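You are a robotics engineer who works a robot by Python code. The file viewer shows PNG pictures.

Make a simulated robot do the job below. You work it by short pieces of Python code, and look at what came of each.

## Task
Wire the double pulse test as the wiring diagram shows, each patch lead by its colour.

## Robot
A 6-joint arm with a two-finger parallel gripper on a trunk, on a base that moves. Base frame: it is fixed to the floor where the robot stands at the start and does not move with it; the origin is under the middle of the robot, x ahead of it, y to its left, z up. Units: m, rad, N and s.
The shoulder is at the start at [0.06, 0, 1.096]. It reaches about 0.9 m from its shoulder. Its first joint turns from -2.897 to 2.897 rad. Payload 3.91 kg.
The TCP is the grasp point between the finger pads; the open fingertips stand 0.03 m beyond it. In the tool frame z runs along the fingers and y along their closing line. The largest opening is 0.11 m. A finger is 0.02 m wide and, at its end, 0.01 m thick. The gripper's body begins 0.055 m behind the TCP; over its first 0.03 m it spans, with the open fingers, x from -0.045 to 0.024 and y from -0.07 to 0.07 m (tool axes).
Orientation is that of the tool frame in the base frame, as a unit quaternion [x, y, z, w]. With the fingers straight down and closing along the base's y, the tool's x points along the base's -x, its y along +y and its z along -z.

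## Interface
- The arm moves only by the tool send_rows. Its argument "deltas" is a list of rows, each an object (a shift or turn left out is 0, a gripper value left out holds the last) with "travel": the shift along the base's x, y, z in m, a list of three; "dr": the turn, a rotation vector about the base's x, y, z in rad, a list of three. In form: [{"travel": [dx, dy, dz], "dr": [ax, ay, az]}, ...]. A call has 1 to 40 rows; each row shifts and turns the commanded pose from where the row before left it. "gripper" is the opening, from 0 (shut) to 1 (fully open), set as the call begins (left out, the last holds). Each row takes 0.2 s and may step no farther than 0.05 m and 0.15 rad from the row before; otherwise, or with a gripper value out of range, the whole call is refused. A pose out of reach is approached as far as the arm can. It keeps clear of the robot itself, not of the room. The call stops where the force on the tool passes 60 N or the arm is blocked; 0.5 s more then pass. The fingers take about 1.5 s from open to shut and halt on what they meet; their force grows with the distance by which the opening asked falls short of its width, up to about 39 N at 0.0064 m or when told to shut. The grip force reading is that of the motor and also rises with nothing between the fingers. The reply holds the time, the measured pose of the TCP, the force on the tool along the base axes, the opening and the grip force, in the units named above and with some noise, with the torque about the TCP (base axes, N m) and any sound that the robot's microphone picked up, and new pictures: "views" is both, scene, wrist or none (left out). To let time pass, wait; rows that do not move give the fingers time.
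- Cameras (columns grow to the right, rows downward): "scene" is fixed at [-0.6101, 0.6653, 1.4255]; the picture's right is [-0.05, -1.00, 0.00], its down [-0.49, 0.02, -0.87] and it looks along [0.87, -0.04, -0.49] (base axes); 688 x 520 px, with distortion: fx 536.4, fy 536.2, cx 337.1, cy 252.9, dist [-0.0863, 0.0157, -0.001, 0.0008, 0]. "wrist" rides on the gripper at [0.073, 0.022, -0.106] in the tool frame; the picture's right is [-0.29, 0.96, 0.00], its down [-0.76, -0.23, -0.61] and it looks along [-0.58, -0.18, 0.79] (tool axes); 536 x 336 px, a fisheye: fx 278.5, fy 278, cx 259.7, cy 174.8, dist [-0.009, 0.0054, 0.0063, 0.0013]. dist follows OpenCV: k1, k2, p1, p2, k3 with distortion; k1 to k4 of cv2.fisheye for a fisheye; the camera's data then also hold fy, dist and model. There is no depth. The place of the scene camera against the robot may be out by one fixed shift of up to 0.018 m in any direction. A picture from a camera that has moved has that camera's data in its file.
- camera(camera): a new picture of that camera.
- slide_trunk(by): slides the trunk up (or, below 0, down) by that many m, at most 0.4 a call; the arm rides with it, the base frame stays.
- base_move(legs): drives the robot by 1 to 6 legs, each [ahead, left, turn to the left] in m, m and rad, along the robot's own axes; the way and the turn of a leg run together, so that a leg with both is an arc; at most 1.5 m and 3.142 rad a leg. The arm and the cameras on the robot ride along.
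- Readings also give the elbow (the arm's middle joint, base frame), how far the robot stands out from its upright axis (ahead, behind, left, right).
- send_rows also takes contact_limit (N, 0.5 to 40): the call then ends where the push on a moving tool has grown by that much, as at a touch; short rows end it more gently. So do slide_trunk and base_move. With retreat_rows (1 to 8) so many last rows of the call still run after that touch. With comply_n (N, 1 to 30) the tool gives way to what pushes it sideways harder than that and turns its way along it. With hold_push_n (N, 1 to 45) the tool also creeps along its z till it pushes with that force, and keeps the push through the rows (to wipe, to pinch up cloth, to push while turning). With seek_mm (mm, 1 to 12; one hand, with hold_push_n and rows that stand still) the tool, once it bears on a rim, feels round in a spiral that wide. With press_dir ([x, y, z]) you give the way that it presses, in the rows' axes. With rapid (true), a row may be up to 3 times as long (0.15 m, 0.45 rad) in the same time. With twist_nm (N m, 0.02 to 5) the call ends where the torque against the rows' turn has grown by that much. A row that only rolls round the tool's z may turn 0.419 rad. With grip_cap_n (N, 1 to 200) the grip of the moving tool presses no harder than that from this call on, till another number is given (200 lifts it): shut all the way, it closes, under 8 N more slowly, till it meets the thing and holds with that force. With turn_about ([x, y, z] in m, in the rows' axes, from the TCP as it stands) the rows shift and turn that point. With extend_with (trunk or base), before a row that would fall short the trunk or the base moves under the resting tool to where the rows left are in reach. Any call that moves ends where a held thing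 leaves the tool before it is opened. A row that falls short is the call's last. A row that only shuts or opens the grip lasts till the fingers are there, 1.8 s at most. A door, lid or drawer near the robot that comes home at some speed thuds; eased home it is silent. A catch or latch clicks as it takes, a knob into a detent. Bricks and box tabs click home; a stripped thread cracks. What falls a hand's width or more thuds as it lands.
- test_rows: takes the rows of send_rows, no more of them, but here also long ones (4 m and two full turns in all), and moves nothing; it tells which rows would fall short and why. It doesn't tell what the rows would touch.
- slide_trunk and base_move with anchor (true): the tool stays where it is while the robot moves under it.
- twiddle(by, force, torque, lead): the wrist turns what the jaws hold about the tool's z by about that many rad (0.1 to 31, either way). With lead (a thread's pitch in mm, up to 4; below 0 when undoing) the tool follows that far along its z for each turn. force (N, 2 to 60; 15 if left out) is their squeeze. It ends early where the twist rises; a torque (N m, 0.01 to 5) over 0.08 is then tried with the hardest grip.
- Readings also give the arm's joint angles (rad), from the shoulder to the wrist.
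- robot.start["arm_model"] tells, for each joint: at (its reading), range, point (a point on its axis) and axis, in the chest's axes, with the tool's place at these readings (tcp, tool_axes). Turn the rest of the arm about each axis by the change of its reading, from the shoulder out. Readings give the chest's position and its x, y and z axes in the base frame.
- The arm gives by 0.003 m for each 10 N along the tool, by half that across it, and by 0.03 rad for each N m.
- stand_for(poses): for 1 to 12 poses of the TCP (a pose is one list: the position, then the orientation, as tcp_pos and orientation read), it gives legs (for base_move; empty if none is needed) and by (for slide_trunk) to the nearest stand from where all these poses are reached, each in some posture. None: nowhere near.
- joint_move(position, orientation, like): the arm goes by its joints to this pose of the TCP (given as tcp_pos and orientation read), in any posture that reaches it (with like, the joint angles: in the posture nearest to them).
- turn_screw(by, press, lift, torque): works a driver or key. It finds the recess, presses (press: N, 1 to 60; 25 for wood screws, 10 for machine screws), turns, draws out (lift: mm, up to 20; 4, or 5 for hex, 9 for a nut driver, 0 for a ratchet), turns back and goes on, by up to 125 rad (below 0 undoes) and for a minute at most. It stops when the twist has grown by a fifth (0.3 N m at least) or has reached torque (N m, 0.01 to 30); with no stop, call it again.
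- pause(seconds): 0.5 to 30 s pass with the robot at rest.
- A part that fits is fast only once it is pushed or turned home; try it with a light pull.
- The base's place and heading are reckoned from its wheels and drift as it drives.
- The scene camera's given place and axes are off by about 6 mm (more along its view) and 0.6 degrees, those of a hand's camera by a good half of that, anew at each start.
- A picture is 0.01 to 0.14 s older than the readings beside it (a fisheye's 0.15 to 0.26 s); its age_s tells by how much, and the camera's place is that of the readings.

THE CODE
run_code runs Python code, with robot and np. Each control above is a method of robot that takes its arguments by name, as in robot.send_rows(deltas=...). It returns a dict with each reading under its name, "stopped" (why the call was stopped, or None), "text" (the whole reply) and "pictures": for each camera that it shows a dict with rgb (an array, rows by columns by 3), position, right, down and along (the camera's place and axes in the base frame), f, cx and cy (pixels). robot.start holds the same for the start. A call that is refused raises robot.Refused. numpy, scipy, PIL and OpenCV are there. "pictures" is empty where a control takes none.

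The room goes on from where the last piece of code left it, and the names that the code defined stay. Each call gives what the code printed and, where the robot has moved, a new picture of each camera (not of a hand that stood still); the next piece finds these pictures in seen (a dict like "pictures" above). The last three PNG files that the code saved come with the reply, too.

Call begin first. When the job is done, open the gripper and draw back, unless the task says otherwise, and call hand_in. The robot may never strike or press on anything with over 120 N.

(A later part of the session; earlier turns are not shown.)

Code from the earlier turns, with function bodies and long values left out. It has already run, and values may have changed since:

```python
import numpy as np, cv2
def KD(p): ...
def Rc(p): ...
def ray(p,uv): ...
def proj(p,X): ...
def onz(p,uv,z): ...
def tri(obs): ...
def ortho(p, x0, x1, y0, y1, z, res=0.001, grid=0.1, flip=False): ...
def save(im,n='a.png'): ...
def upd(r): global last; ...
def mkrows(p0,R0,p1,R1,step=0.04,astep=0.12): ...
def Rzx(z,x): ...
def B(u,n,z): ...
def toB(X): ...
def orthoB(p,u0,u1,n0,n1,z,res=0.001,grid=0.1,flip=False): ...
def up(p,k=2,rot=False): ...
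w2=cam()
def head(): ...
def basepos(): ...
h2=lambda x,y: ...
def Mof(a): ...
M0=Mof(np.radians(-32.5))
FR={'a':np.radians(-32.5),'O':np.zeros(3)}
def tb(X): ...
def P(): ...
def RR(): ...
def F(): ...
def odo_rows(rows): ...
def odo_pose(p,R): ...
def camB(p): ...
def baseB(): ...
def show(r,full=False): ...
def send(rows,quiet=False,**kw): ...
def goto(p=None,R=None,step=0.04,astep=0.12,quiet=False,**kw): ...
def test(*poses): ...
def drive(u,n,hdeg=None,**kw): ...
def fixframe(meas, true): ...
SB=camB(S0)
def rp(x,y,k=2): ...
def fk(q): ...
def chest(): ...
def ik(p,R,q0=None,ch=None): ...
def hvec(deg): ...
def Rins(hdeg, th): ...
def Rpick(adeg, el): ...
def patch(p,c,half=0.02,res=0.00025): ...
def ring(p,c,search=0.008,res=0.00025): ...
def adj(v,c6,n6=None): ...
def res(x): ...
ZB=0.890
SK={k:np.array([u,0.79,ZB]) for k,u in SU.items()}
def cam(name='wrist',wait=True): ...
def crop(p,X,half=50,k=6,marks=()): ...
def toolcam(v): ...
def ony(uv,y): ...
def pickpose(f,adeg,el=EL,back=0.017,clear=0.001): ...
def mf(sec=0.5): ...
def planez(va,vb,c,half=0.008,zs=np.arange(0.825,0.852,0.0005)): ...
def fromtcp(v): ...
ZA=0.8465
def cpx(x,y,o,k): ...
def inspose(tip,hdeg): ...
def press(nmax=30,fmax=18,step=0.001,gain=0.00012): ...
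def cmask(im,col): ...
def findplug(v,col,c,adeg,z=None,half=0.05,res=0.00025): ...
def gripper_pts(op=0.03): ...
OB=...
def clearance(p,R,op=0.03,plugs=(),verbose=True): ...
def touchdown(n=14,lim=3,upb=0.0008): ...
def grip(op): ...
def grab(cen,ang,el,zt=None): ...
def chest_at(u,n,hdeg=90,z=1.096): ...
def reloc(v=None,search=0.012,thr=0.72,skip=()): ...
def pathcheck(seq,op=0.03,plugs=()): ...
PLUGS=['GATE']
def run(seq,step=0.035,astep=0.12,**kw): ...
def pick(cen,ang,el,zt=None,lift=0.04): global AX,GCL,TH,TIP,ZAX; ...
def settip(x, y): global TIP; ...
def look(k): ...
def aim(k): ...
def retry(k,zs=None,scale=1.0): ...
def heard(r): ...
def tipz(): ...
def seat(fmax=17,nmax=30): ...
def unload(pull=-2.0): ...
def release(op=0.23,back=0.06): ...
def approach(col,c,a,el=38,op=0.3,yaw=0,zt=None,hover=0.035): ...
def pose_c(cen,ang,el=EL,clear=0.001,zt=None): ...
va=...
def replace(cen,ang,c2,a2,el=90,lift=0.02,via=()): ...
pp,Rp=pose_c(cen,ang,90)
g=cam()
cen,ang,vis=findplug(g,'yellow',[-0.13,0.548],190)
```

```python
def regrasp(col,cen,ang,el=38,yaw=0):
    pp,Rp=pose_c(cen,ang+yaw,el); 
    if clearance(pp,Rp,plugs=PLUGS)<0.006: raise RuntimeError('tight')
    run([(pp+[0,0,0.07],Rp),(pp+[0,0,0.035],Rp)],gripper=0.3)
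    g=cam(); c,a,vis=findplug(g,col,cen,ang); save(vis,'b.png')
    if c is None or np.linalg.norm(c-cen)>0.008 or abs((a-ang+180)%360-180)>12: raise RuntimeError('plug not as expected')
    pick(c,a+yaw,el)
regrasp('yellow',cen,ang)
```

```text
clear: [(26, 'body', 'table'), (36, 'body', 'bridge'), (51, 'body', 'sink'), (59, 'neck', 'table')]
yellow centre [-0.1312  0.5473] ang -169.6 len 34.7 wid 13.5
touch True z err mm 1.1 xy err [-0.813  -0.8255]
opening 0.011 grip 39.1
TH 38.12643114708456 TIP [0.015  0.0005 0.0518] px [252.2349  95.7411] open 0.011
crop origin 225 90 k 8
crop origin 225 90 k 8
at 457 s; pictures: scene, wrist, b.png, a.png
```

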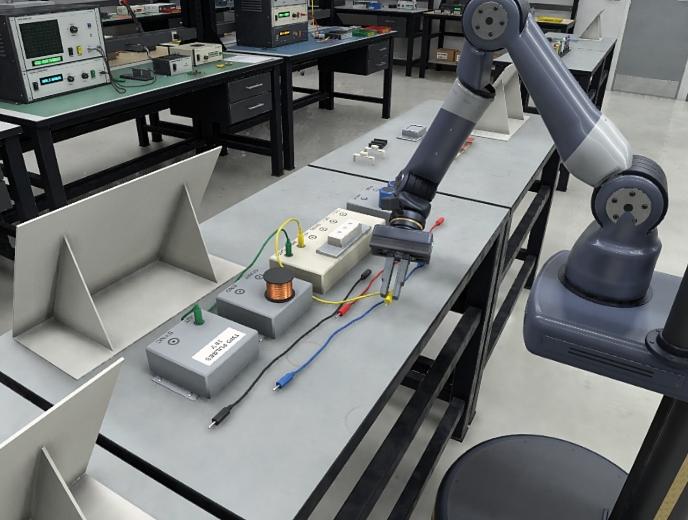

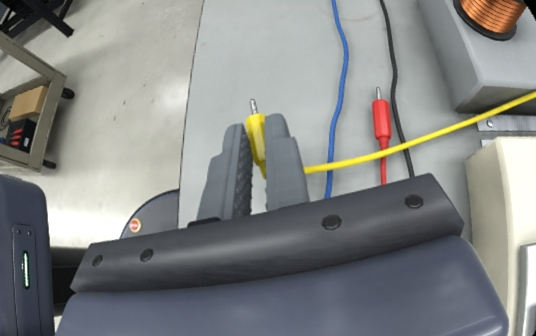

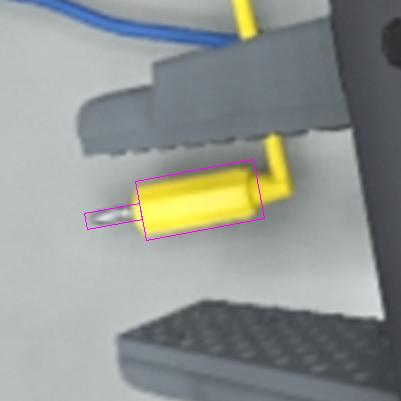

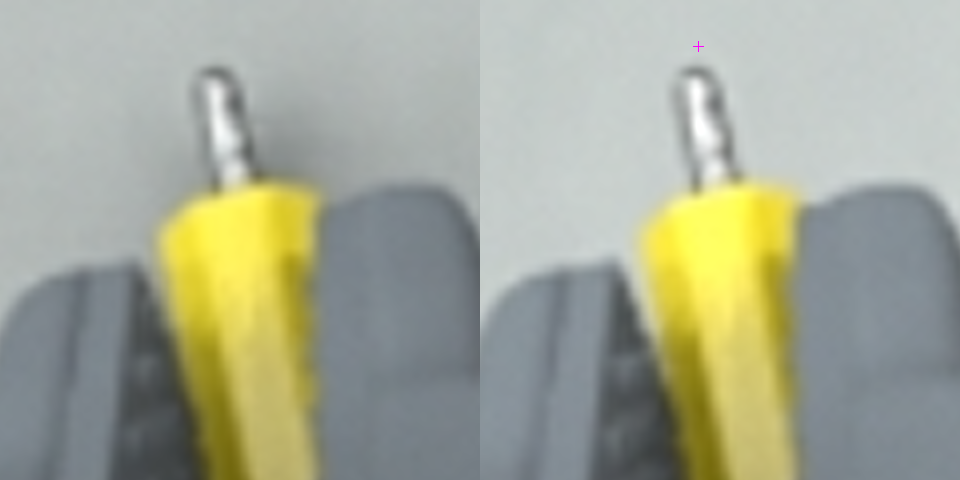

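```python
settip(693,65)
h=60
seq=[([-0.13,0.57,1.02],Rpick(190,65)),([-0.17,0.64,1.15],Rins(35,10)),inspose([-0.19,0.76,1.13],h),inspose([-0.22,0.865,1.07],h),inspose([-0.24,0.87,0.97],h)]
pathcheck(seq+[inspose([-0.258,0.865,0.91],h),inspose(SK['END']+[0,0,0.02],h),inspose(SK['END']-[0,0,0.014],h)],0.012,PLUGS)
run(seq,step=0.02,astep=0.1)
sc=cam('scene'); save(crop(sc,(260,250),90,4),'b.png')
```

```text
TIP [0.015  0.0005 0.0518] -> [ 0.0138 -0.0001  0.0503]
to [-0.13  0.57  1.02] q [-0.26  0.49  0.    1.73  0.54  0.96  1.33] err 0.000 minclear 52 min|j6| 0.93
to [-0.17  0.64  1.15] q [-0.55  0.53  0.    1.17 -0.18  1.43  1.54] err 0.000 minclear 131 min|j6| 1.00
to [-0.2    0.743  1.178] q [-0.64  0.67  0.    0.99 -0.64  1.25  1.3 ] err 0.000 minclear 176 min|j6| 1.25
to [-0.23   0.848  1.118] q [-0.58  1.06  0.    0.49 -0.61  1.31  1.18] err 0.000 minclear 61 min|j6| 1.25
to [-0.25   0.853  1.018] q [-0.6   1.19  0.    0.54 -0.65  1.18  1.31] err 0.000 minclear 41 min|j6| 1.18
to [-0.268  0.848  0.958] q [-0.63  1.29  0.    0.52 -0.68  1.13  1.39] err 0.000 minclear 37 min|j6| 1.13
to [-0.268  0.773  0.958] q [-0.7   1.1   0.    0.91 -0.75  1.02  1.6 ] err 0.000 minclear 11 min|j6| 1.02
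to [-0.268  0.773  0.924] q [-0.7   1.15  0.    0.92 -0.78  0.98  1.64] err 0.000 minclear 0 min|j6| 0.98
crop origin 170 160 k 4
at 468 s; pictures: scene, wrist, b.png
```

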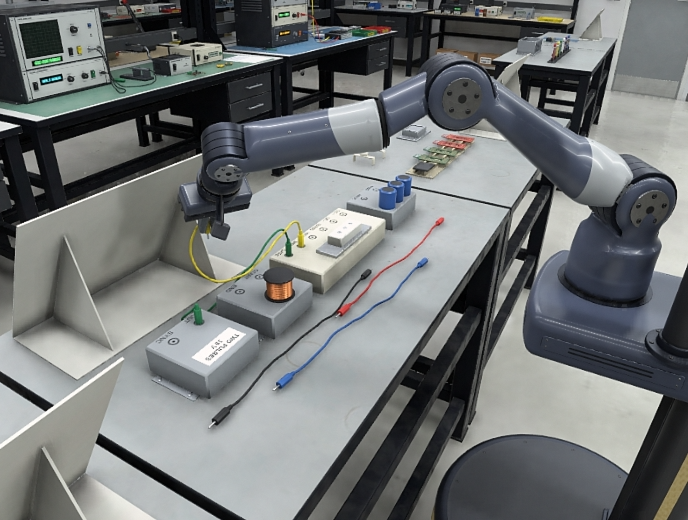

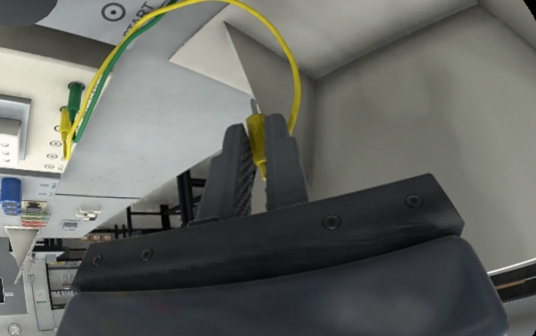

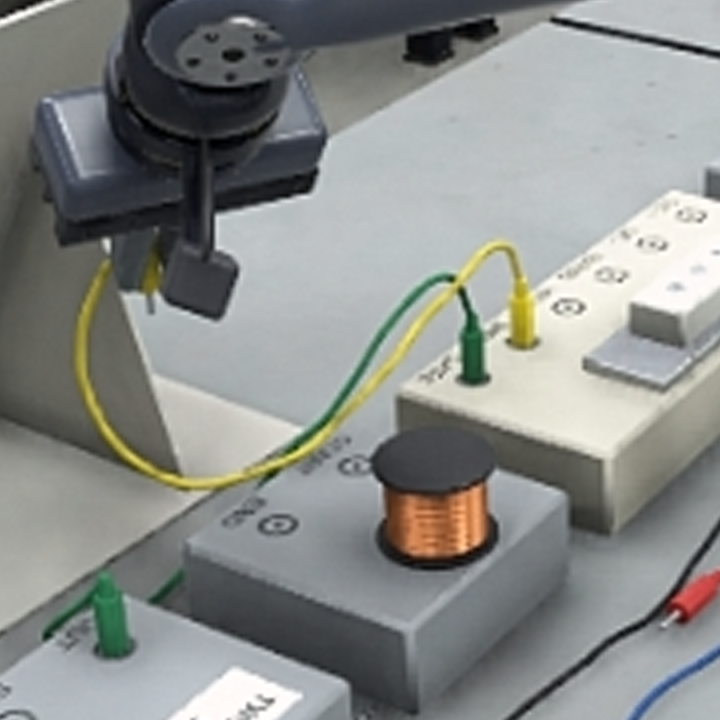

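```python
print(tri([(camB(w2) if False else {**w2,**{k:M0@np.array(w2[k]) for k in ('position','right','down','along')}},h2(805,181)),(SB,h2(559,549))]))
w2b={**w2,**{k:M0@np.array(w2[k]) for k in ('position','right','down','along')}}
print(onz(w2b,[h2(747,181),h2(863,181),h2(805,122),h2(805,239)],0.936))
for hh in (15,25,35,45,55):
    print(hh,end=' '); clearance(*inspose(SK['END']-[0,0,0.014],hh),0.026,PLUGS)
```

```text
(array([-0.2232,  0.7188,  0.9325]), [array([2. , 3.9]), array([1.9, 1.2])])
[[-0.1917  0.7073  0.936 ]
 [-0.2508  0.7182  0.936 ]
 [-0.2218  0.6854  0.936 ]
 [-0.2185  0.7422  0.936 ]]
15 clear: [(4, 'finger', 'coil'), (9, 'finger', 'spool'), (19, 'cam', 'OUT'), (23, 'body', 'OUT')]
25 clear: [(4, 'finger', 'coil'), (8, 'finger', 'spool'), (18, 'body', 'OUT'), (23, 'cam', 'OUT')]
35 clear: [(4, 'finger', 'spool'), (4, 'finger', 'coil'), (10, 'body', 'OUT'), (26, 'body', 'spool')]
45 clear: [(0, 'finger', 'spool'), (4, 'finger', 'coil'), (8, 'body', 'OUT'), (15, 'body', 'spool')]
55 clear: [(0, 'finger', 'spool'), (4, 'finger', 'coil'), (14, 'body', 'OUT'), (15, 'body', 'spool')]
at 468 s; pictures: none, as the robot has not moved
```

```python
del OB['spool']
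OB['spool1']=(-0.258,-0.198,0.708,0.732,0.938); OB['spool2']=(-0.240,-0.216,0.69,0.75,0.938); OB['spool3']=(-0.251,-0.205,0.697,0.743,0.938)
h=30
seq=[inspose([-0.235,0.865,0.95],h),inspose([-0.235,0.86,0.915],h),inspose([-0.25,0.825,0.912],h),inspose(SK['END']+[0,0,0.018],h)]
pathcheck(seq+[inspose(SK['END']-[0,0,0.014],h)],0.012,PLUGS)
run(seq,step=0.015,astep=0.1)
g,x,t=look('END'); save(crop(g,(255,100),60,4),'b.png')
```

```text
to [-0.253  0.855  0.998] q [-0.62  1.46  0.    0.03 -0.67  1.63  1.6 ] err 0.081 minclear 18 min|j6| 1.23
to [-0.253  0.85   0.963] q [-0.62  1.51  0.    0.03 -0.66  1.61  1.64] err 0.078 minclear 18 min|j6| 1.61
to [-0.268  0.815  0.96 ] q [-0.67  1.49  0.    0.09 -0.66  1.65  1.69] err 0.051 minclear 22 min|j6| 1.62
to [-0.276  0.78   0.956] q [-0.71  1.35  0.    0.39 -0.65  1.55  1.82] err 0.000 minclear 23 min|j6| 1.55
to [-0.276  0.78   0.924] q [-0.71  1.4   0.    0.4  -0.65  1.51  1.85] err 0.000 minclear 4 min|j6| 1.51
t 469.7 p [-0.2497  0.8513  0.997 ] z [ 0.488  0.384 -0.784] x [-0.618 -0.483 -0.621] F [0.3 0.1 0. ] T [-0.01, 0.01, 0.0] open 0.011 grip 39.1 stop None
   J [-0.621, 1.459, 0.0, 0.049, -0.67, 1.588, 1.499] base [0.0544 0.1441] 90.2 trunk [-0.537, 0.053]
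   >> out of reach, approached as far as the arm can: row 1 (row 1: joint 3 at its end (1 is at the shoulder); short by 0.007 m and 0.035 rad)
Traceback (most recent call last):
  File "code62", line 7, in <module>
    run(seq,step=0.015,astep=0.1)
    ~~~^^^^^^^^^^^^^^^^^^^^^^^^^^
  File "code44", line 6, in run
    if np.linalg.norm(P()-p_)>0.01: show(r); raise RuntimeError('fell short')
                                             ^^^^^^^^^^^^^^^^^^^^^^^^^^^^^^^^
RuntimeError: fell short
at 470 s; pictures: scene, wrist
```

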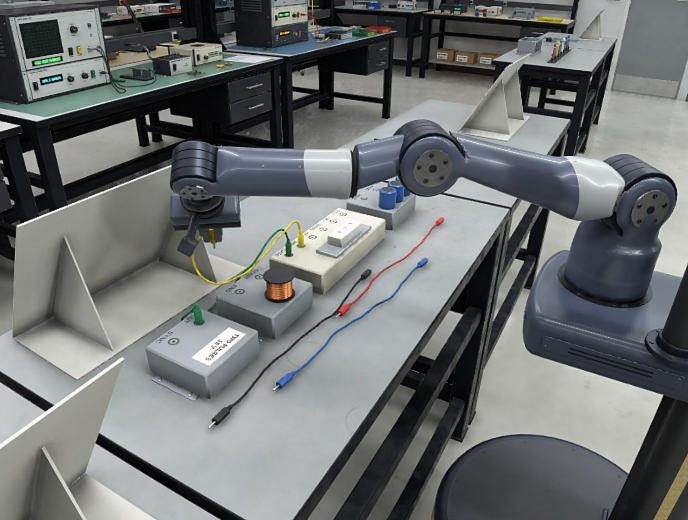

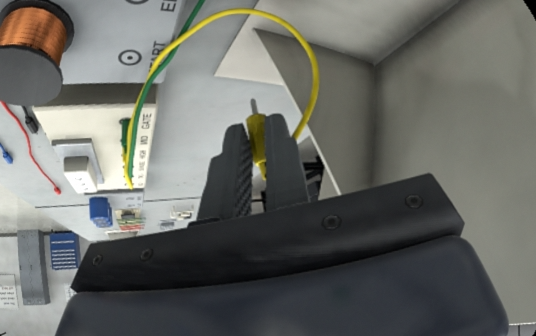

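```python
run([inspose([-0.235,0.86,0.955],55)],step=0.01,astep=0.06)
r=upd(robot.base_move(legs=[[0,0.2,0]],anchor=True)); show(r)
seq=[inspose([-0.235,0.86,0.915],45),inspose([-0.25,0.825,0.915],h),inspose(SK['END']+[0,0,0.02],h)]
pathcheck(seq+[inspose(SK['END']-[0,0,0.014],h)],0.012,PLUGS)
g=cam(); print({k:np.round((x-SK[k])[:2]*1000,1).tolist() for k in SK for x,sc in [ring(g,SK[k],0.015)] if sc>0.7})
```

```text
t 475.3 p [-0.2394  0.8435  1.0029] z [ 0.349  0.509 -0.787] x [-0.454 -0.643 -0.617] F [-0.5  0.3 -0.1] T [0.01, 0.03, -0.01] open 0.011 grip 38.5 stop None
   J [-0.316, 0.925, 0.0, 1.098, -0.737, 0.824, 1.367] base [-0.1334  0.1443] 90.3 trunk [-0.536, 0.054]
to [-0.249  0.846  0.963] q [-0.35  1.05  0.    0.98 -0.76  0.95  1.55] err 0.000 minclear 29 min|j6| 0.84
to [-0.268  0.815  0.963] q [-0.42  1.08  0.    0.93 -0.73  1.17  1.77] err 0.000 minclear 30 min|j6| 0.98
to [-0.276  0.78   0.958] q [-0.45  1.02  0.    1.07 -0.75  1.13  1.86] err 0.000 minclear 23 min|j6| 1.13
to [-0.276  0.78   0.924] q [-0.45  1.08  0.    1.08 -0.77  1.08  1.91] err 0.000 minclear 4 min|j6| 1.08
{'START': [2.6, -2.2]}
at 476 s; pictures: scene, wrist
```

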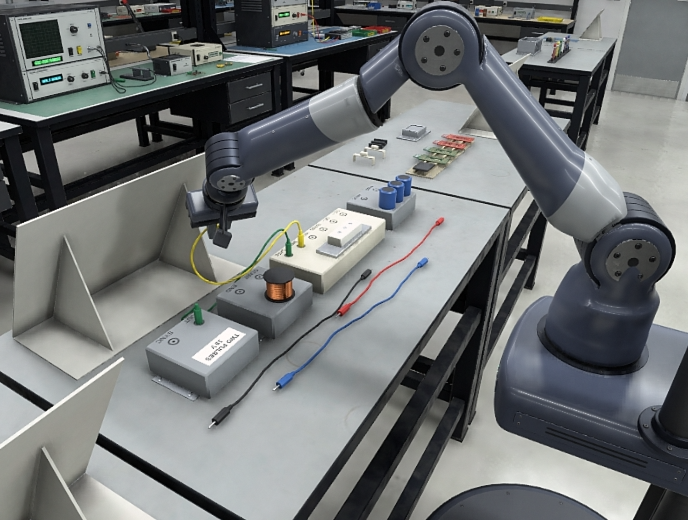

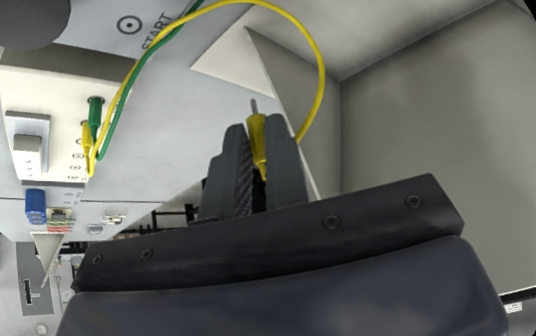

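```python
def shiftframe(d): FR['O']=FR['O']+Mof(FR['a']).T@np.array([d[0],d[1],0])
shiftframe([0.0026,-0.0022])
run(seq,step=0.015,astep=0.1)
g,x,t=look('END'); save(crop(g,(255,100),60,4),'b.png')
```

```text
ring-tip mm [ -1.8   1.5 -19.5] score 0.93
crop origin 195 40 k 4
at 479 s; pictures: scene, wrist, b.png
```

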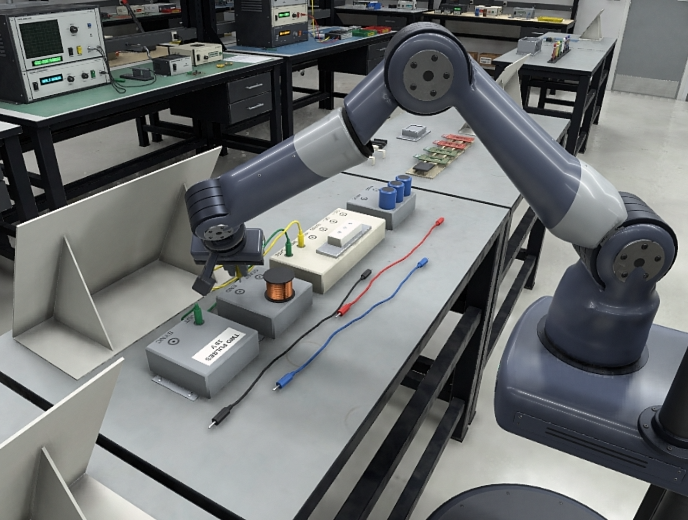

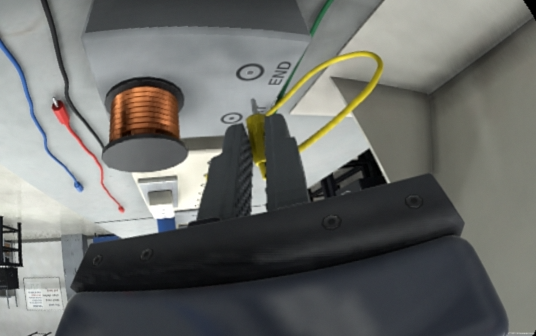

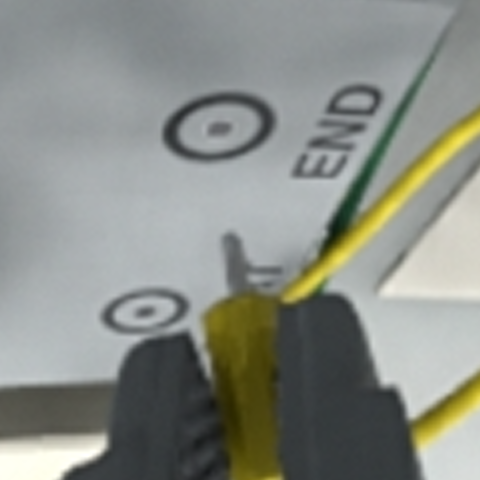

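```python
def plugin(k):
    x,t=aim(k)
    if tipz()<ZB-0.002:
        if seat(): unload(); return True
    return False
ok=plugin('END'); print(ok)
```

```text
ring-tip mm [ -1.8   1.4 -19.5] score 0.91
  ring-tip mm [ 0.  -0.6 -5.8] score 0.85
  stopped True F [ 2.1 -0.8 -0.5]
  ring-tip mm [1.7 1.  2.5] score 0.77
  tip z 0.8874834009521922 0.8868706052885005
crop origin 225 73 k 8
886.9/-1 886.9/3 886.5/4 885.5/3 883.7/3 883.3/4 882.6/6 882.7/8 882.4/8 880.0/9 881.3/11 881.1/12 ['heard: snap'] 878.3/9 876.9/9 877.0/13 876.9/14 876.9/19 F [-0.2 -0.9 18.7] open 0.011
crop origin 225 82 k 8
 pull 876.9/4.0 876.9/2.7 877.0/-0.0 877.0/0.7 877.0/-2.8 back 876.9 [ 1.5 -0.8  1.9]
True
at 505 s; pictures: scene, wrist, a.png
```

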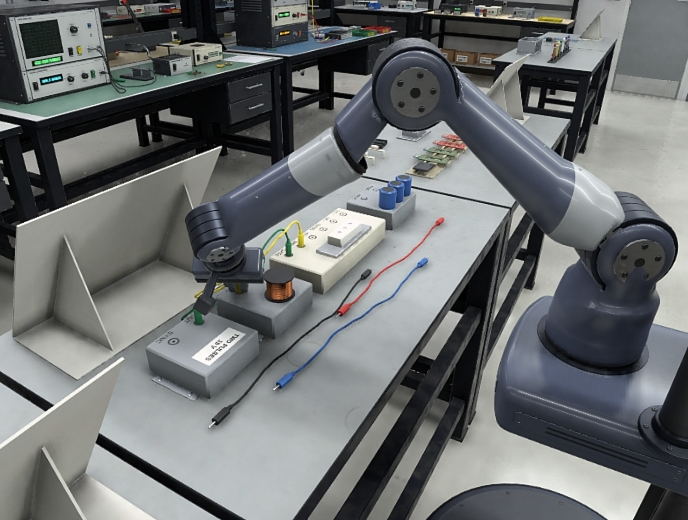

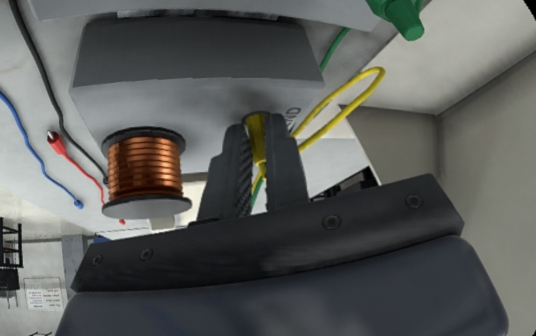

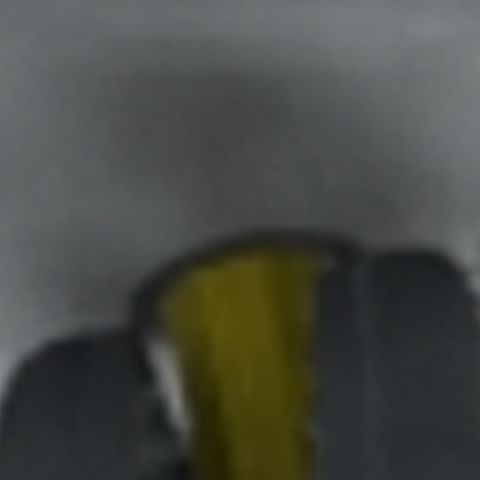

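```python
release(); PLUGS.append('END')
run([(P()+[0,0,0.07],RR()),([-0.2,0.74,1.10],Rins(70,10)),([-0.14,0.76,1.08],Rins(90,0))],gripper=1.0)
va=cam(); reloc(va,skip=PLUGS); save(up(va,2)[:420],'b.png')
```

```text
opening 0.0259 grip 0.1
{'PLUS': [-0.5, 3.5], 'MINUS': [-1.1, 3.4], 'DC+': [-1.4, 3.3], 'DC-': [-1.6, 3.3], 'SENSE': [-1.7, 3.2], 'HIGH': [-1.8, 3.1], 'START': [-2.0, 2.8], 'SYNC': [-2.0, 2.5]}
frame turned -0.07747853971884675 shift [ 0.0015 -0.0031]
at 514 s; pictures: scene, wrist, b.png
```

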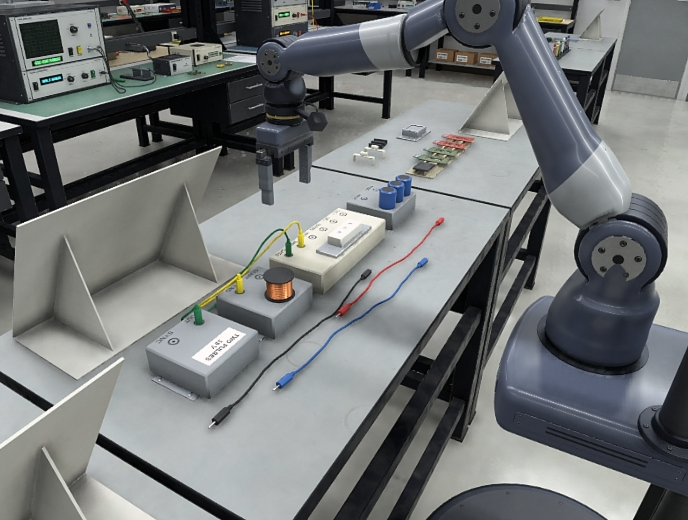

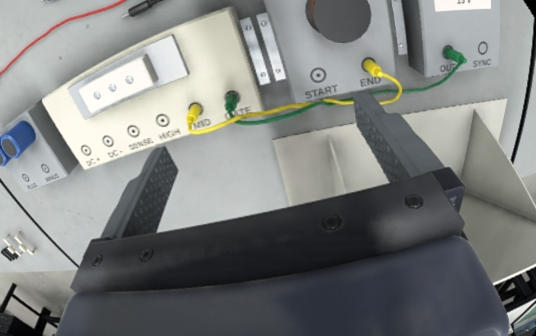

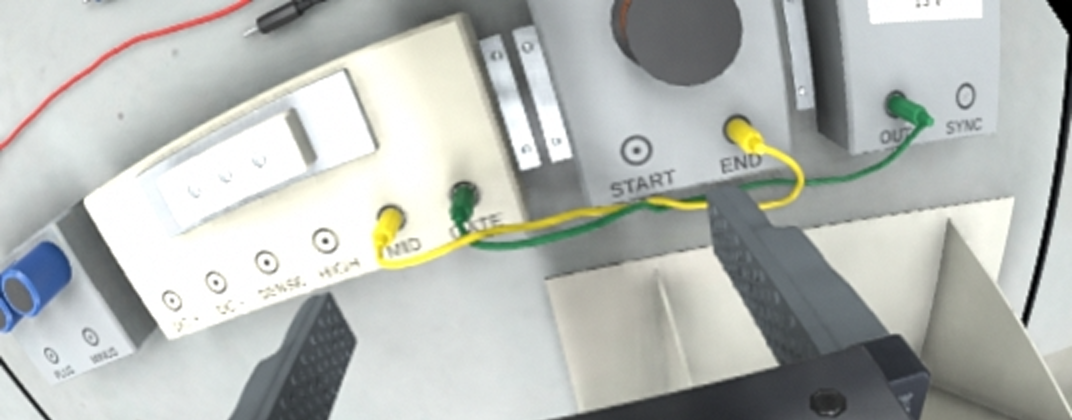

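```python
for hh in (110,120,130,140,150):
    print(hh,end=' '); clearance(*inspose(SK['START']-[0,0,0.014],hh),0.026,PLUGS)
for hh in (80,100,120,140):
    print(hh,end=' '); clearance(*inspose(SK['HIGH']-[0,0,0.014],hh),0.026,PLUGS)
cen,ang=approach('blue',[0.088,0.566],-8)
```

```text
110 clear: [(0, 'finger', 'spool3'), (1, 'finger', 'spool2'), (4, 'finger', 'coil'), (6, 'finger', 'spool1')]
120 clear: [(0, 'finger', 'spool3'), (4, 'finger', 'coil'), (5, 'finger', 'spool1'), (6, 'finger', 'spool2')]
130 clear: [(4, 'finger', 'coil'), (6, 'finger', 'spool3'), (7, 'finger', 'spool1'), (8, 'body', 'GATE')]
140 clear: [(4, 'finger', 'coil'), (8, 'body', 'GATE'), (10, 'finger', 'spool3'), (12, 'finger', 'spool2')]
150 clear: [(4, 'finger', 'coil'), (8, 'body', 'GATE'), (14, 'finger', 'spool2'), (14, 'finger', 'spool3')]
80 clear: [(4, 'finger', 'bridge'), (6, 'finger', 'mod'), (6, 'finger', 'MID'), (17, 'finger', 'sink')]
100 clear: [(4, 'finger', 'bridge'), (6, 'finger', 'mod'), (11, 'finger', 'MID'), (17, 'finger', 'sink')]
120 clear: [(1, 'finger', 'mod'), (4, 'finger', 'bridge'), (13, 'finger', 'sink'), (15, 'finger', 'MID')]
140 clear: [(1, 'finger', 'mod'), (4, 'finger', 'bridge'), (12, 'finger', 'sink'), (19, 'finger', 'MID')]
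clear: [(22, 'body', 'bridge'), (26, 'body', 'table'), (36, 'body', 'sink'), (46, 'body', 'mod')]
blue centre [0.0852 0.5643] ang -5.6 len 32.6 wid 12.1
at 521 s; pictures: scene, wrist, b.png
```

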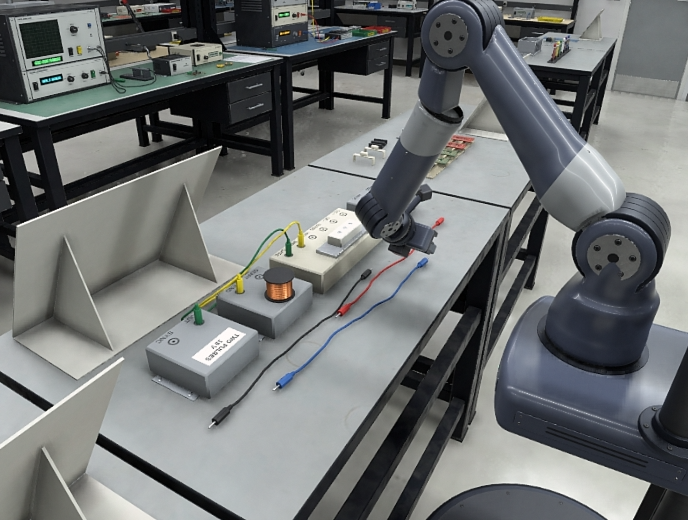

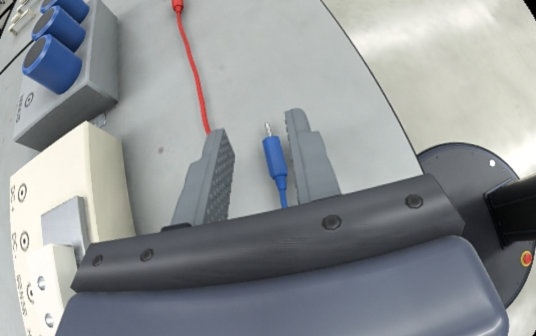

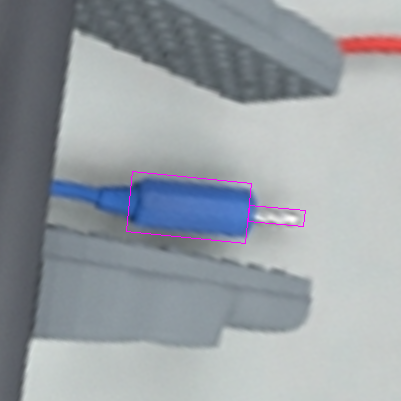

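```python
regrasp('blue',cen,ang,33)
```

```text
clear: [(18, 'body', 'table'), (28, 'body', 'bridge'), (43, 'body', 'sink'), (48, 'neck', 'table')]
blue centre [0.0842 0.5634] ang -5.1 len 33.3 wid 12.3
touch True z err mm 0.4 xy err [ 0.6329 -1.2409]
opening 0.0105 grip 39.5
TH 33.30474597869084 TIP [0.0124 0.0005 0.0552] px [253.607   97.4293] open 0.0105
crop origin 225 90 k 8
crop origin 225 90 k 8
at 531 s; pictures: scene, wrist, b.png, a.png
```

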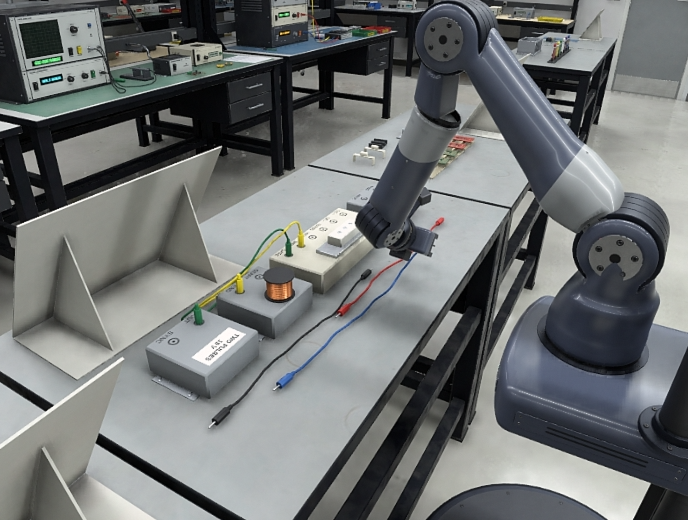

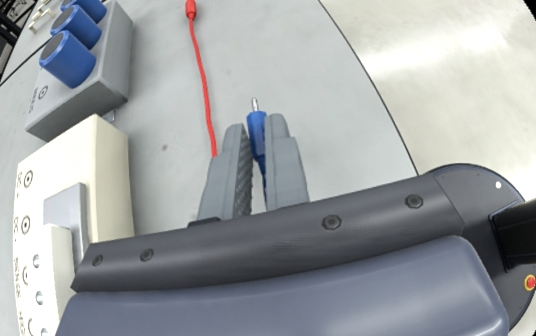

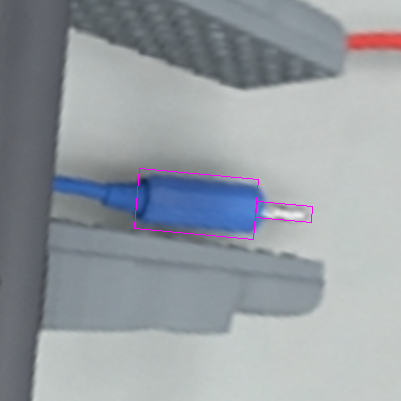

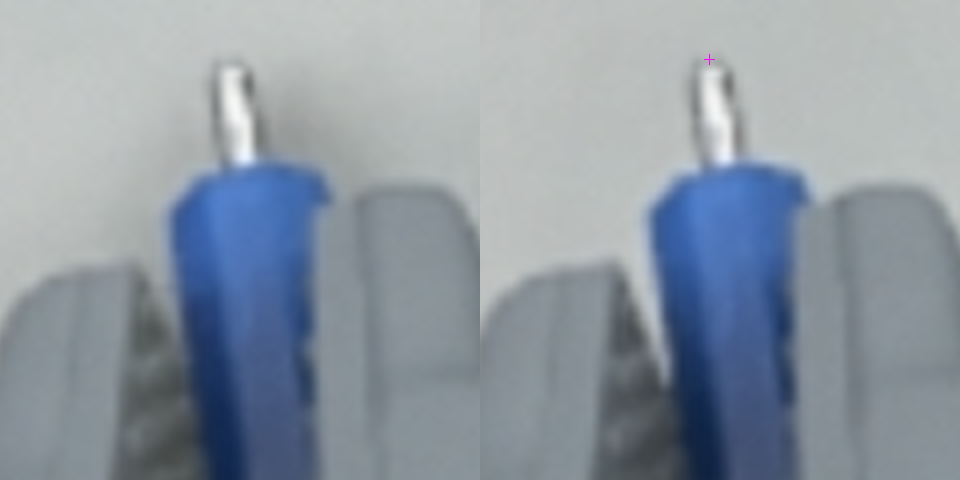

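```python
settip(709,59)
for hh in (115,125,135):
    print(hh,end=' '); clearance(*inspose(SK['START']-[0,0,0.014],hh),0.024,PLUGS)
h=125
seq=[([-0.02,0.58,1.0],Rpick(-5,62)),([-0.12,0.62,1.13],Rins(160,10)),inspose([-0.17,0.71,1.07],h),inspose([-0.198,0.79,1.0],h),inspose(SK['START']+[0,0,0.025],h)]
pathcheck(seq+[inspose(SK['START']-[0,0,0.014],h)],0.012,PLUGS)
run(seq,step=0.025,astep=0.1)
sc=cam('scene'); save(crop(sc,(270,310),110,3),'b.png'); look('START')
```

```text
TIP [0.0124 0.0005 0.0552] -> [0.0122 0.0005 0.0549]
115 clear: [(2, 'finger', 'spool3'), (5, 'finger', 'spool2'), (8, 'finger', 'coil'), (10, 'finger', 'spool1')]
125 clear: [(5, 'finger', 'spool3'), (8, 'finger', 'coil'), (9, 'finger', 'spool2'), (9, 'finger', 'spool1')]
135 clear: [(8, 'finger', 'coil'), (10, 'finger', 'spool3'), (13, 'finger', 'spool2'), (13, 'finger', 'spool1')]
to [-0.02  0.58  1.  ] q [ 0.05  0.52  0.    1.78 -0.61  0.96 -1.15] err 0.000 minclear 40 min|j6| 0.94
to [-0.12  0.62  1.13] q [ 0.12  0.33  0.    1.51  0.18  1.27 -1.39] err 0.000 minclear 116 min|j6| 0.99
to [-0.158  0.694  1.123] q [ 0.1   0.36  0.    1.6   0.52  0.8  -1.01] err 0.000 minclear 156 min|j6| 0.80
to [-0.186  0.774  1.053] q [ 0.03  0.64  0.    1.41  0.55  0.68 -1.  ] err 0.000 minclear 88 min|j6| 0.68
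to [-0.186  0.774  0.968] q [ 0.03  0.79  0.    1.47  0.72  0.52 -1.21] err 0.000 minclear 23 min|j6| 0.52
to [-0.186  0.774  0.929] q [ 0.03  0.86  0.    1.48  0.84  0.46 -1.34] err 0.000 minclear 8 min|j6| 0.46
crop origin 160 200 k 3
  ring-tip mm [  1.8  -2.2 -26. ] score 0.94
at 541 s; pictures: scene, wrist, b.png
```

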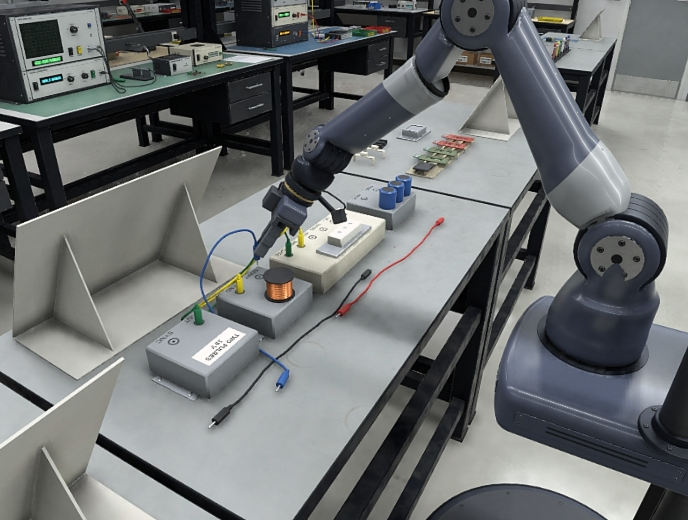

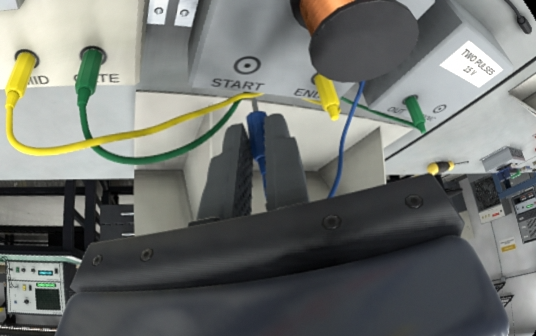

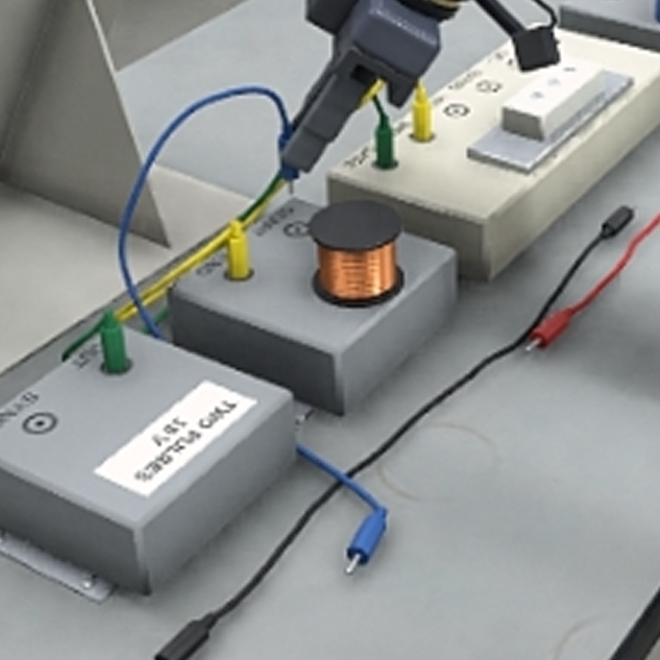

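```python
run([inspose(SK['START']+[0.001,-0.001,0.022],131)],astep=0.04)
ok=plugin('START'); print(ok)
```

```text
ring-tip mm [ -0.    0.4 -21.3] score 0.95
  ring-tip mm [-0.3 -0.  -4.9] score 0.89
  stopped True F [-0.6  0.4 -0.9]
  ring-tip mm [0.3 0.2 3.4] score 0.80
  tip z 0.8865758538329301 0.8855734326339345
crop origin 225 73 k 8
885.6/-1 885.6/2 885.6/4 884.6/3 883.0/3 882.1/5 880.9/7 880.6/8 881.4/10 880.0/11 ['heard: snap'] 877.0/9 877.0/9 876.7/10 876.7/10 876.7/15 876.7/15 876.8/19 F [-1.8 -2.3 18.5] open 0.0106
crop origin 225 82 k 8
 pull 876.7/3.7 876.7/2.1 876.8/-0.6 876.8/-2.0 876.8/-3.3 back 876.7 [1.5 2.6 1.6]
True
at 568 s; pictures: scene, wrist, a.png
```

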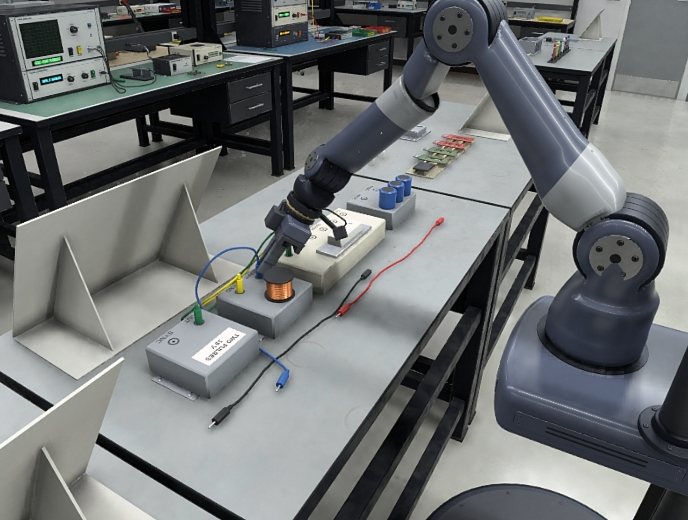

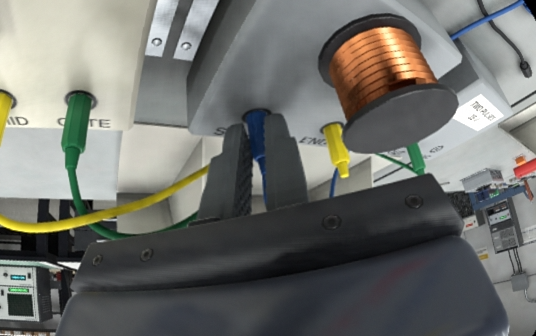

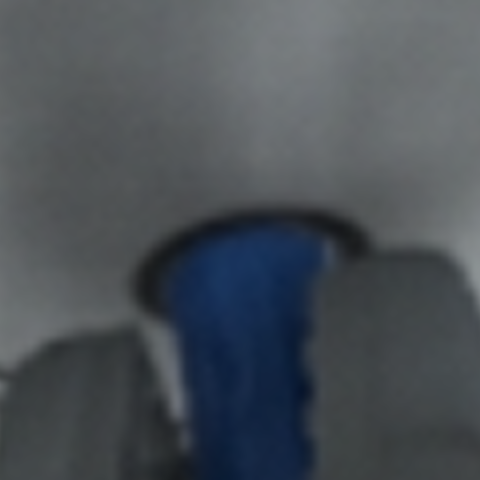

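```python
release(0.2); PLUGS.append('START')
run([(P()+[0,0,0.08],RR()),([-0.25,0.66,1.08],Rins(100,10)),([-0.33,0.60,1.04],Rins(90,-10))],gripper=1.0)
va=cam(); save(ortho(va,-0.55,-0.1,0.5,0.75,ZA,0.0006,0.05),'b.png')
cen,ang,vis=findplug(va,'blue',[-0.37,0.61],180)
```

```text
opening 0.0218 grip 0.0
blue centre [-0.3718  0.6177] ang -166.7 len 29.5 wid 12.4
at 576 s; pictures: scene, wrist, b.png
```

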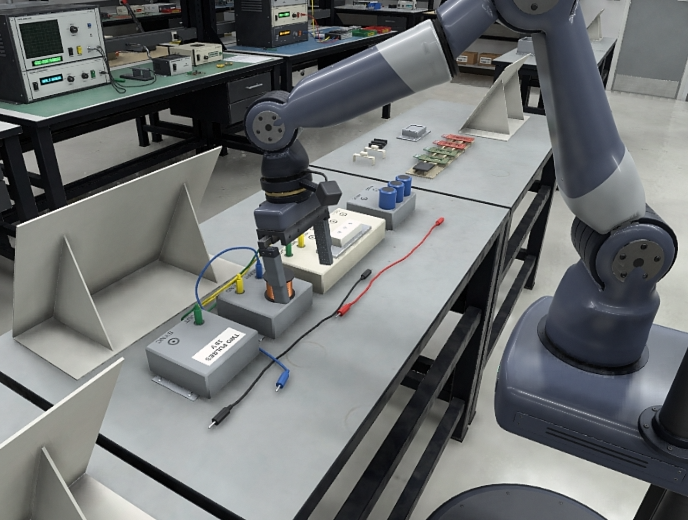

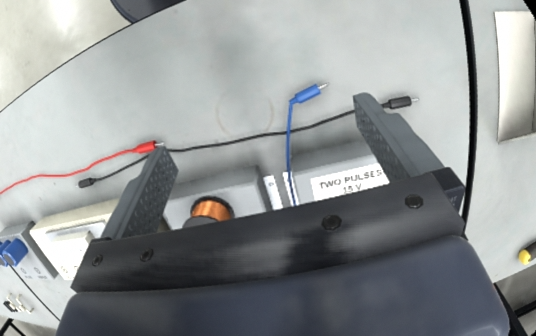

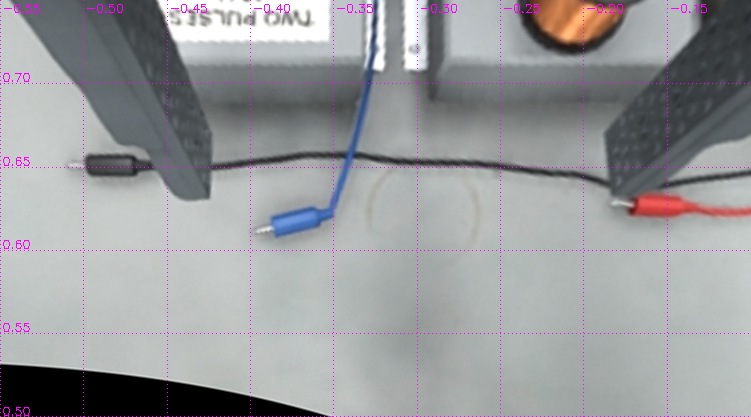

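```python
def topmove(col,cen,ang,c2,a2,**kw):
    pp,Rp=pose_c(cen,ang,90); clearance(pp,Rp,plugs=PLUGS)
    run([(np.r_[pp[:2],max(1.04,P()[2])],Rp),(pp+[0,0,0.04],Rp)],gripper=0.26)
    g=cam(); c,a,vis=findplug(g,col,cen,ang); save(vis,'b.png')
    if c is None or np.linalg.norm(c-cen)>0.012: raise RuntimeError('plug not as expected')
    replace(c,a,c2,a2,**kw)
    g=cam(); c,a,vis=findplug(g,col,c2,a2); save(vis,'b.png'); return c,a
cen,ang=topmove('blue',cen,ang,[-0.36,0.595],172)
regrasp('blue',cen,ang,35)
```

```text
clear: [(29, 'finger', 'gen'), (36, 'body', 'gen'), (57, 'body', 'coil'), (80, 'finger', 'coil')]
blue centre [-0.37    0.6187] ang -166.9 len 30.6 wid 12.5
touch True z err mm 1.2 xy err [-1.3443  0.2244]
opening 0.0105 grip 39.3
clear: [(38, 'body', 'gen'), (43, 'body', 'coil'), (52, 'finger', 'gen'), (67, 'body', 'spool3')]
(True, np.float64(0.8716))
opening 0.0287 grip 0.1
blue centre [-0.3614  0.5958] ang 171.6 len 30.1 wid 12.3
clear: [(21, 'body', 'table'), (26, 'body', 'coil'), (41, 'body', 'spool2'), (46, 'body', 'spool3')]
blue centre [-0.3623  0.5951] ang 172.0 len 32.8 wid 12.3
touch True z err mm 0.6 xy err [-2.5293 -0.7122]
opening 0.0109 grip 39.6
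TH 35.14923294477825 TIP [0.0131 0.0005 0.0522] px [253.1807  98.2627] open 0.0109
crop origin 225 90 k 8
crop origin 225 90 k 8
at 605 s; pictures: scene, wrist, b.png, a.png
```

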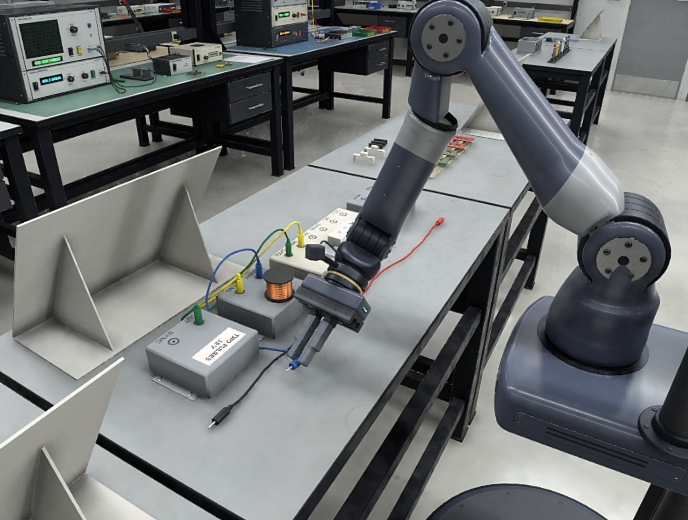

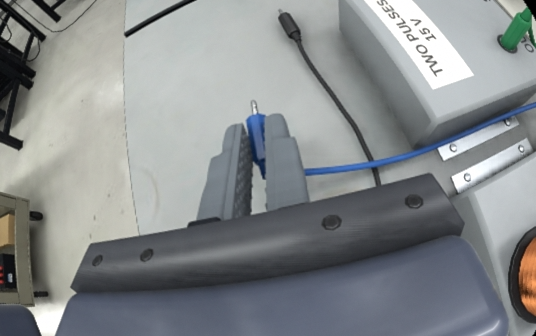

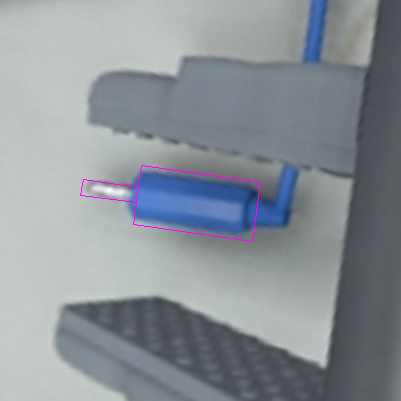

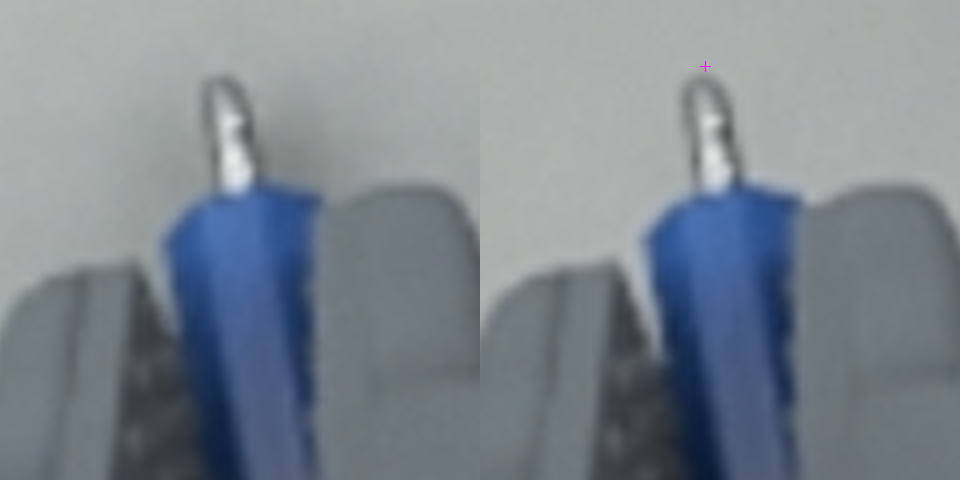

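```python
settip(700,72)
h=95
seq=[([-0.32,0.63,1.02],Rpick(175,65)),([-0.29,0.70,1.2],Rins(20,10)),inspose([-0.2,0.80,1.22],70),inspose([-0.06,0.87,1.12],h),inspose([-0.01,0.90,0.98],h),inspose([-0.006,0.88,0.925],h)]
fin=[inspose(SK['HIGH']+[0,0,0.025],h)]
pathcheck(seq+fin+[inspose(SK['HIGH']-[0,0,0.014],h)],0.012,PLUGS)
run(seq[:2],step=0.02,astep=0.1); s1=cam('scene')
run(seq[2:],step=0.02,astep=0.1); s2=cam('scene')
save(np.hstack([crop(s1,(270,230),110,2),crop(s2,(270,230),110,2)]),'b.png')
```

```text
TIP [0.0131 0.0005 0.0522] -> [0.0126 0.     0.0516]
to [-0.32  0.63  1.02] q [-0.23  0.56  0.    1.61  0.54  0.9   1.57] err 0.000 minclear 33 min|j6| 0.78
to [-0.29  0.7   1.2 ] q [-0.37  0.6   0.    0.91 -0.17  1.63  1.58] err 0.000 minclear 107 min|j6| 0.99
to [-0.207  0.782  1.269] q [-0.24  0.48  0.    0.99 -0.35  1.16  0.64] err 0.000 minclear 194 min|j6| 1.16
to [-0.058  0.851  1.169] q [ 0.16  0.67  0.    0.99  0.19  0.88 -0.32] err 0.000 minclear 83 min|j6| 0.88
to [-0.008  0.881  1.029] q [ 0.24  0.92  0.    1.01  0.31  0.65 -0.52] err 0.000 minclear 63 min|j6| 0.65
to [-0.004  0.861  0.974] q [ 0.26  0.95  0.    1.13  0.41  0.51 -0.65] err 0.000 minclear 59 min|j6| 0.51
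to [-0.004  0.771  0.964] q [ 0.3   0.79  0.    1.5   0.69  0.35 -0.98] err 0.000 minclear 20 min|j6| 0.35
to [-0.004  0.771  0.925] q [ 0.3   0.87  0.    1.51  0.87  0.29 -1.17] err 0.000 minclear 5 min|j6| 0.29
crop origin 160 120 k 2
crop origin 160 120 k 2
at 619 s; pictures: scene, wrist, b.png
```

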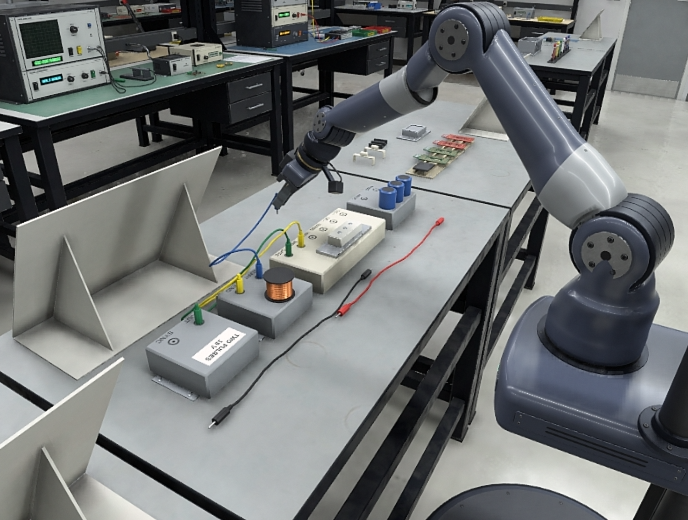

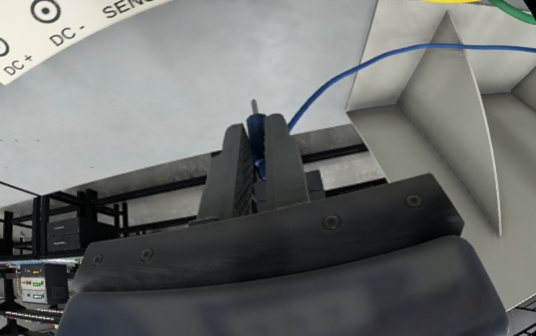

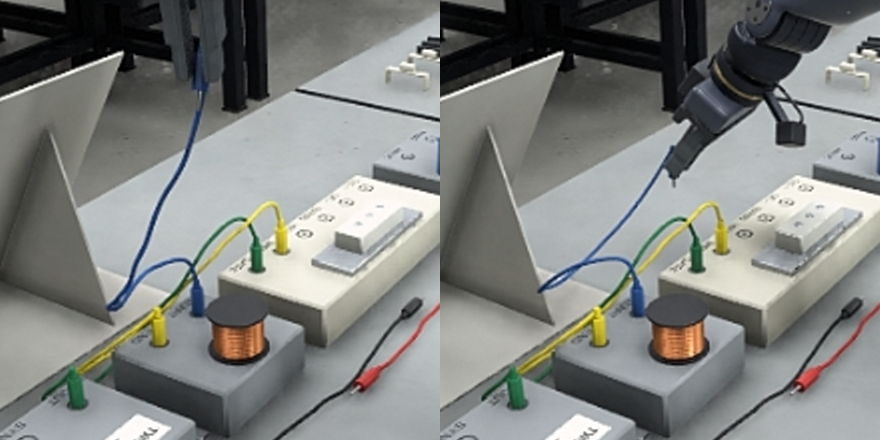

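```python
h=103
clearance(*inspose(SK['HIGH']-[0,0,0.014],h),0.022,PLUGS)
run([inspose(SK['HIGH']+[0,0.03,0.03],h),inspose(SK['HIGH']+[0,0,0.025],h)],step=0.012,astep=0.05)
ok=plugin('HIGH'); print(ok)
```

```text
clear: [(5, 'finger', 'bridge'), (8, 'finger', 'mod'), (13, 'finger', 'MID'), (17, 'finger', 'sink')]
  ring-tip mm [  0.1  -1.3 -26.6] score 0.94
  ring-tip mm [ 0.9 -1.2 -4.8] score 0.88
  ring-tip mm [ 0.1  0.3 -4.5] score 0.85
  stopped True F [-0.  -0.4  0. ]
  ring-tip mm [-0.8 -0.9  1.4] score 0.78
  tip z 0.8885802207301929 0.8887037967628718
crop origin 225 73 k 8
False
at 628 s; pictures: scene, wrist, a.png
```

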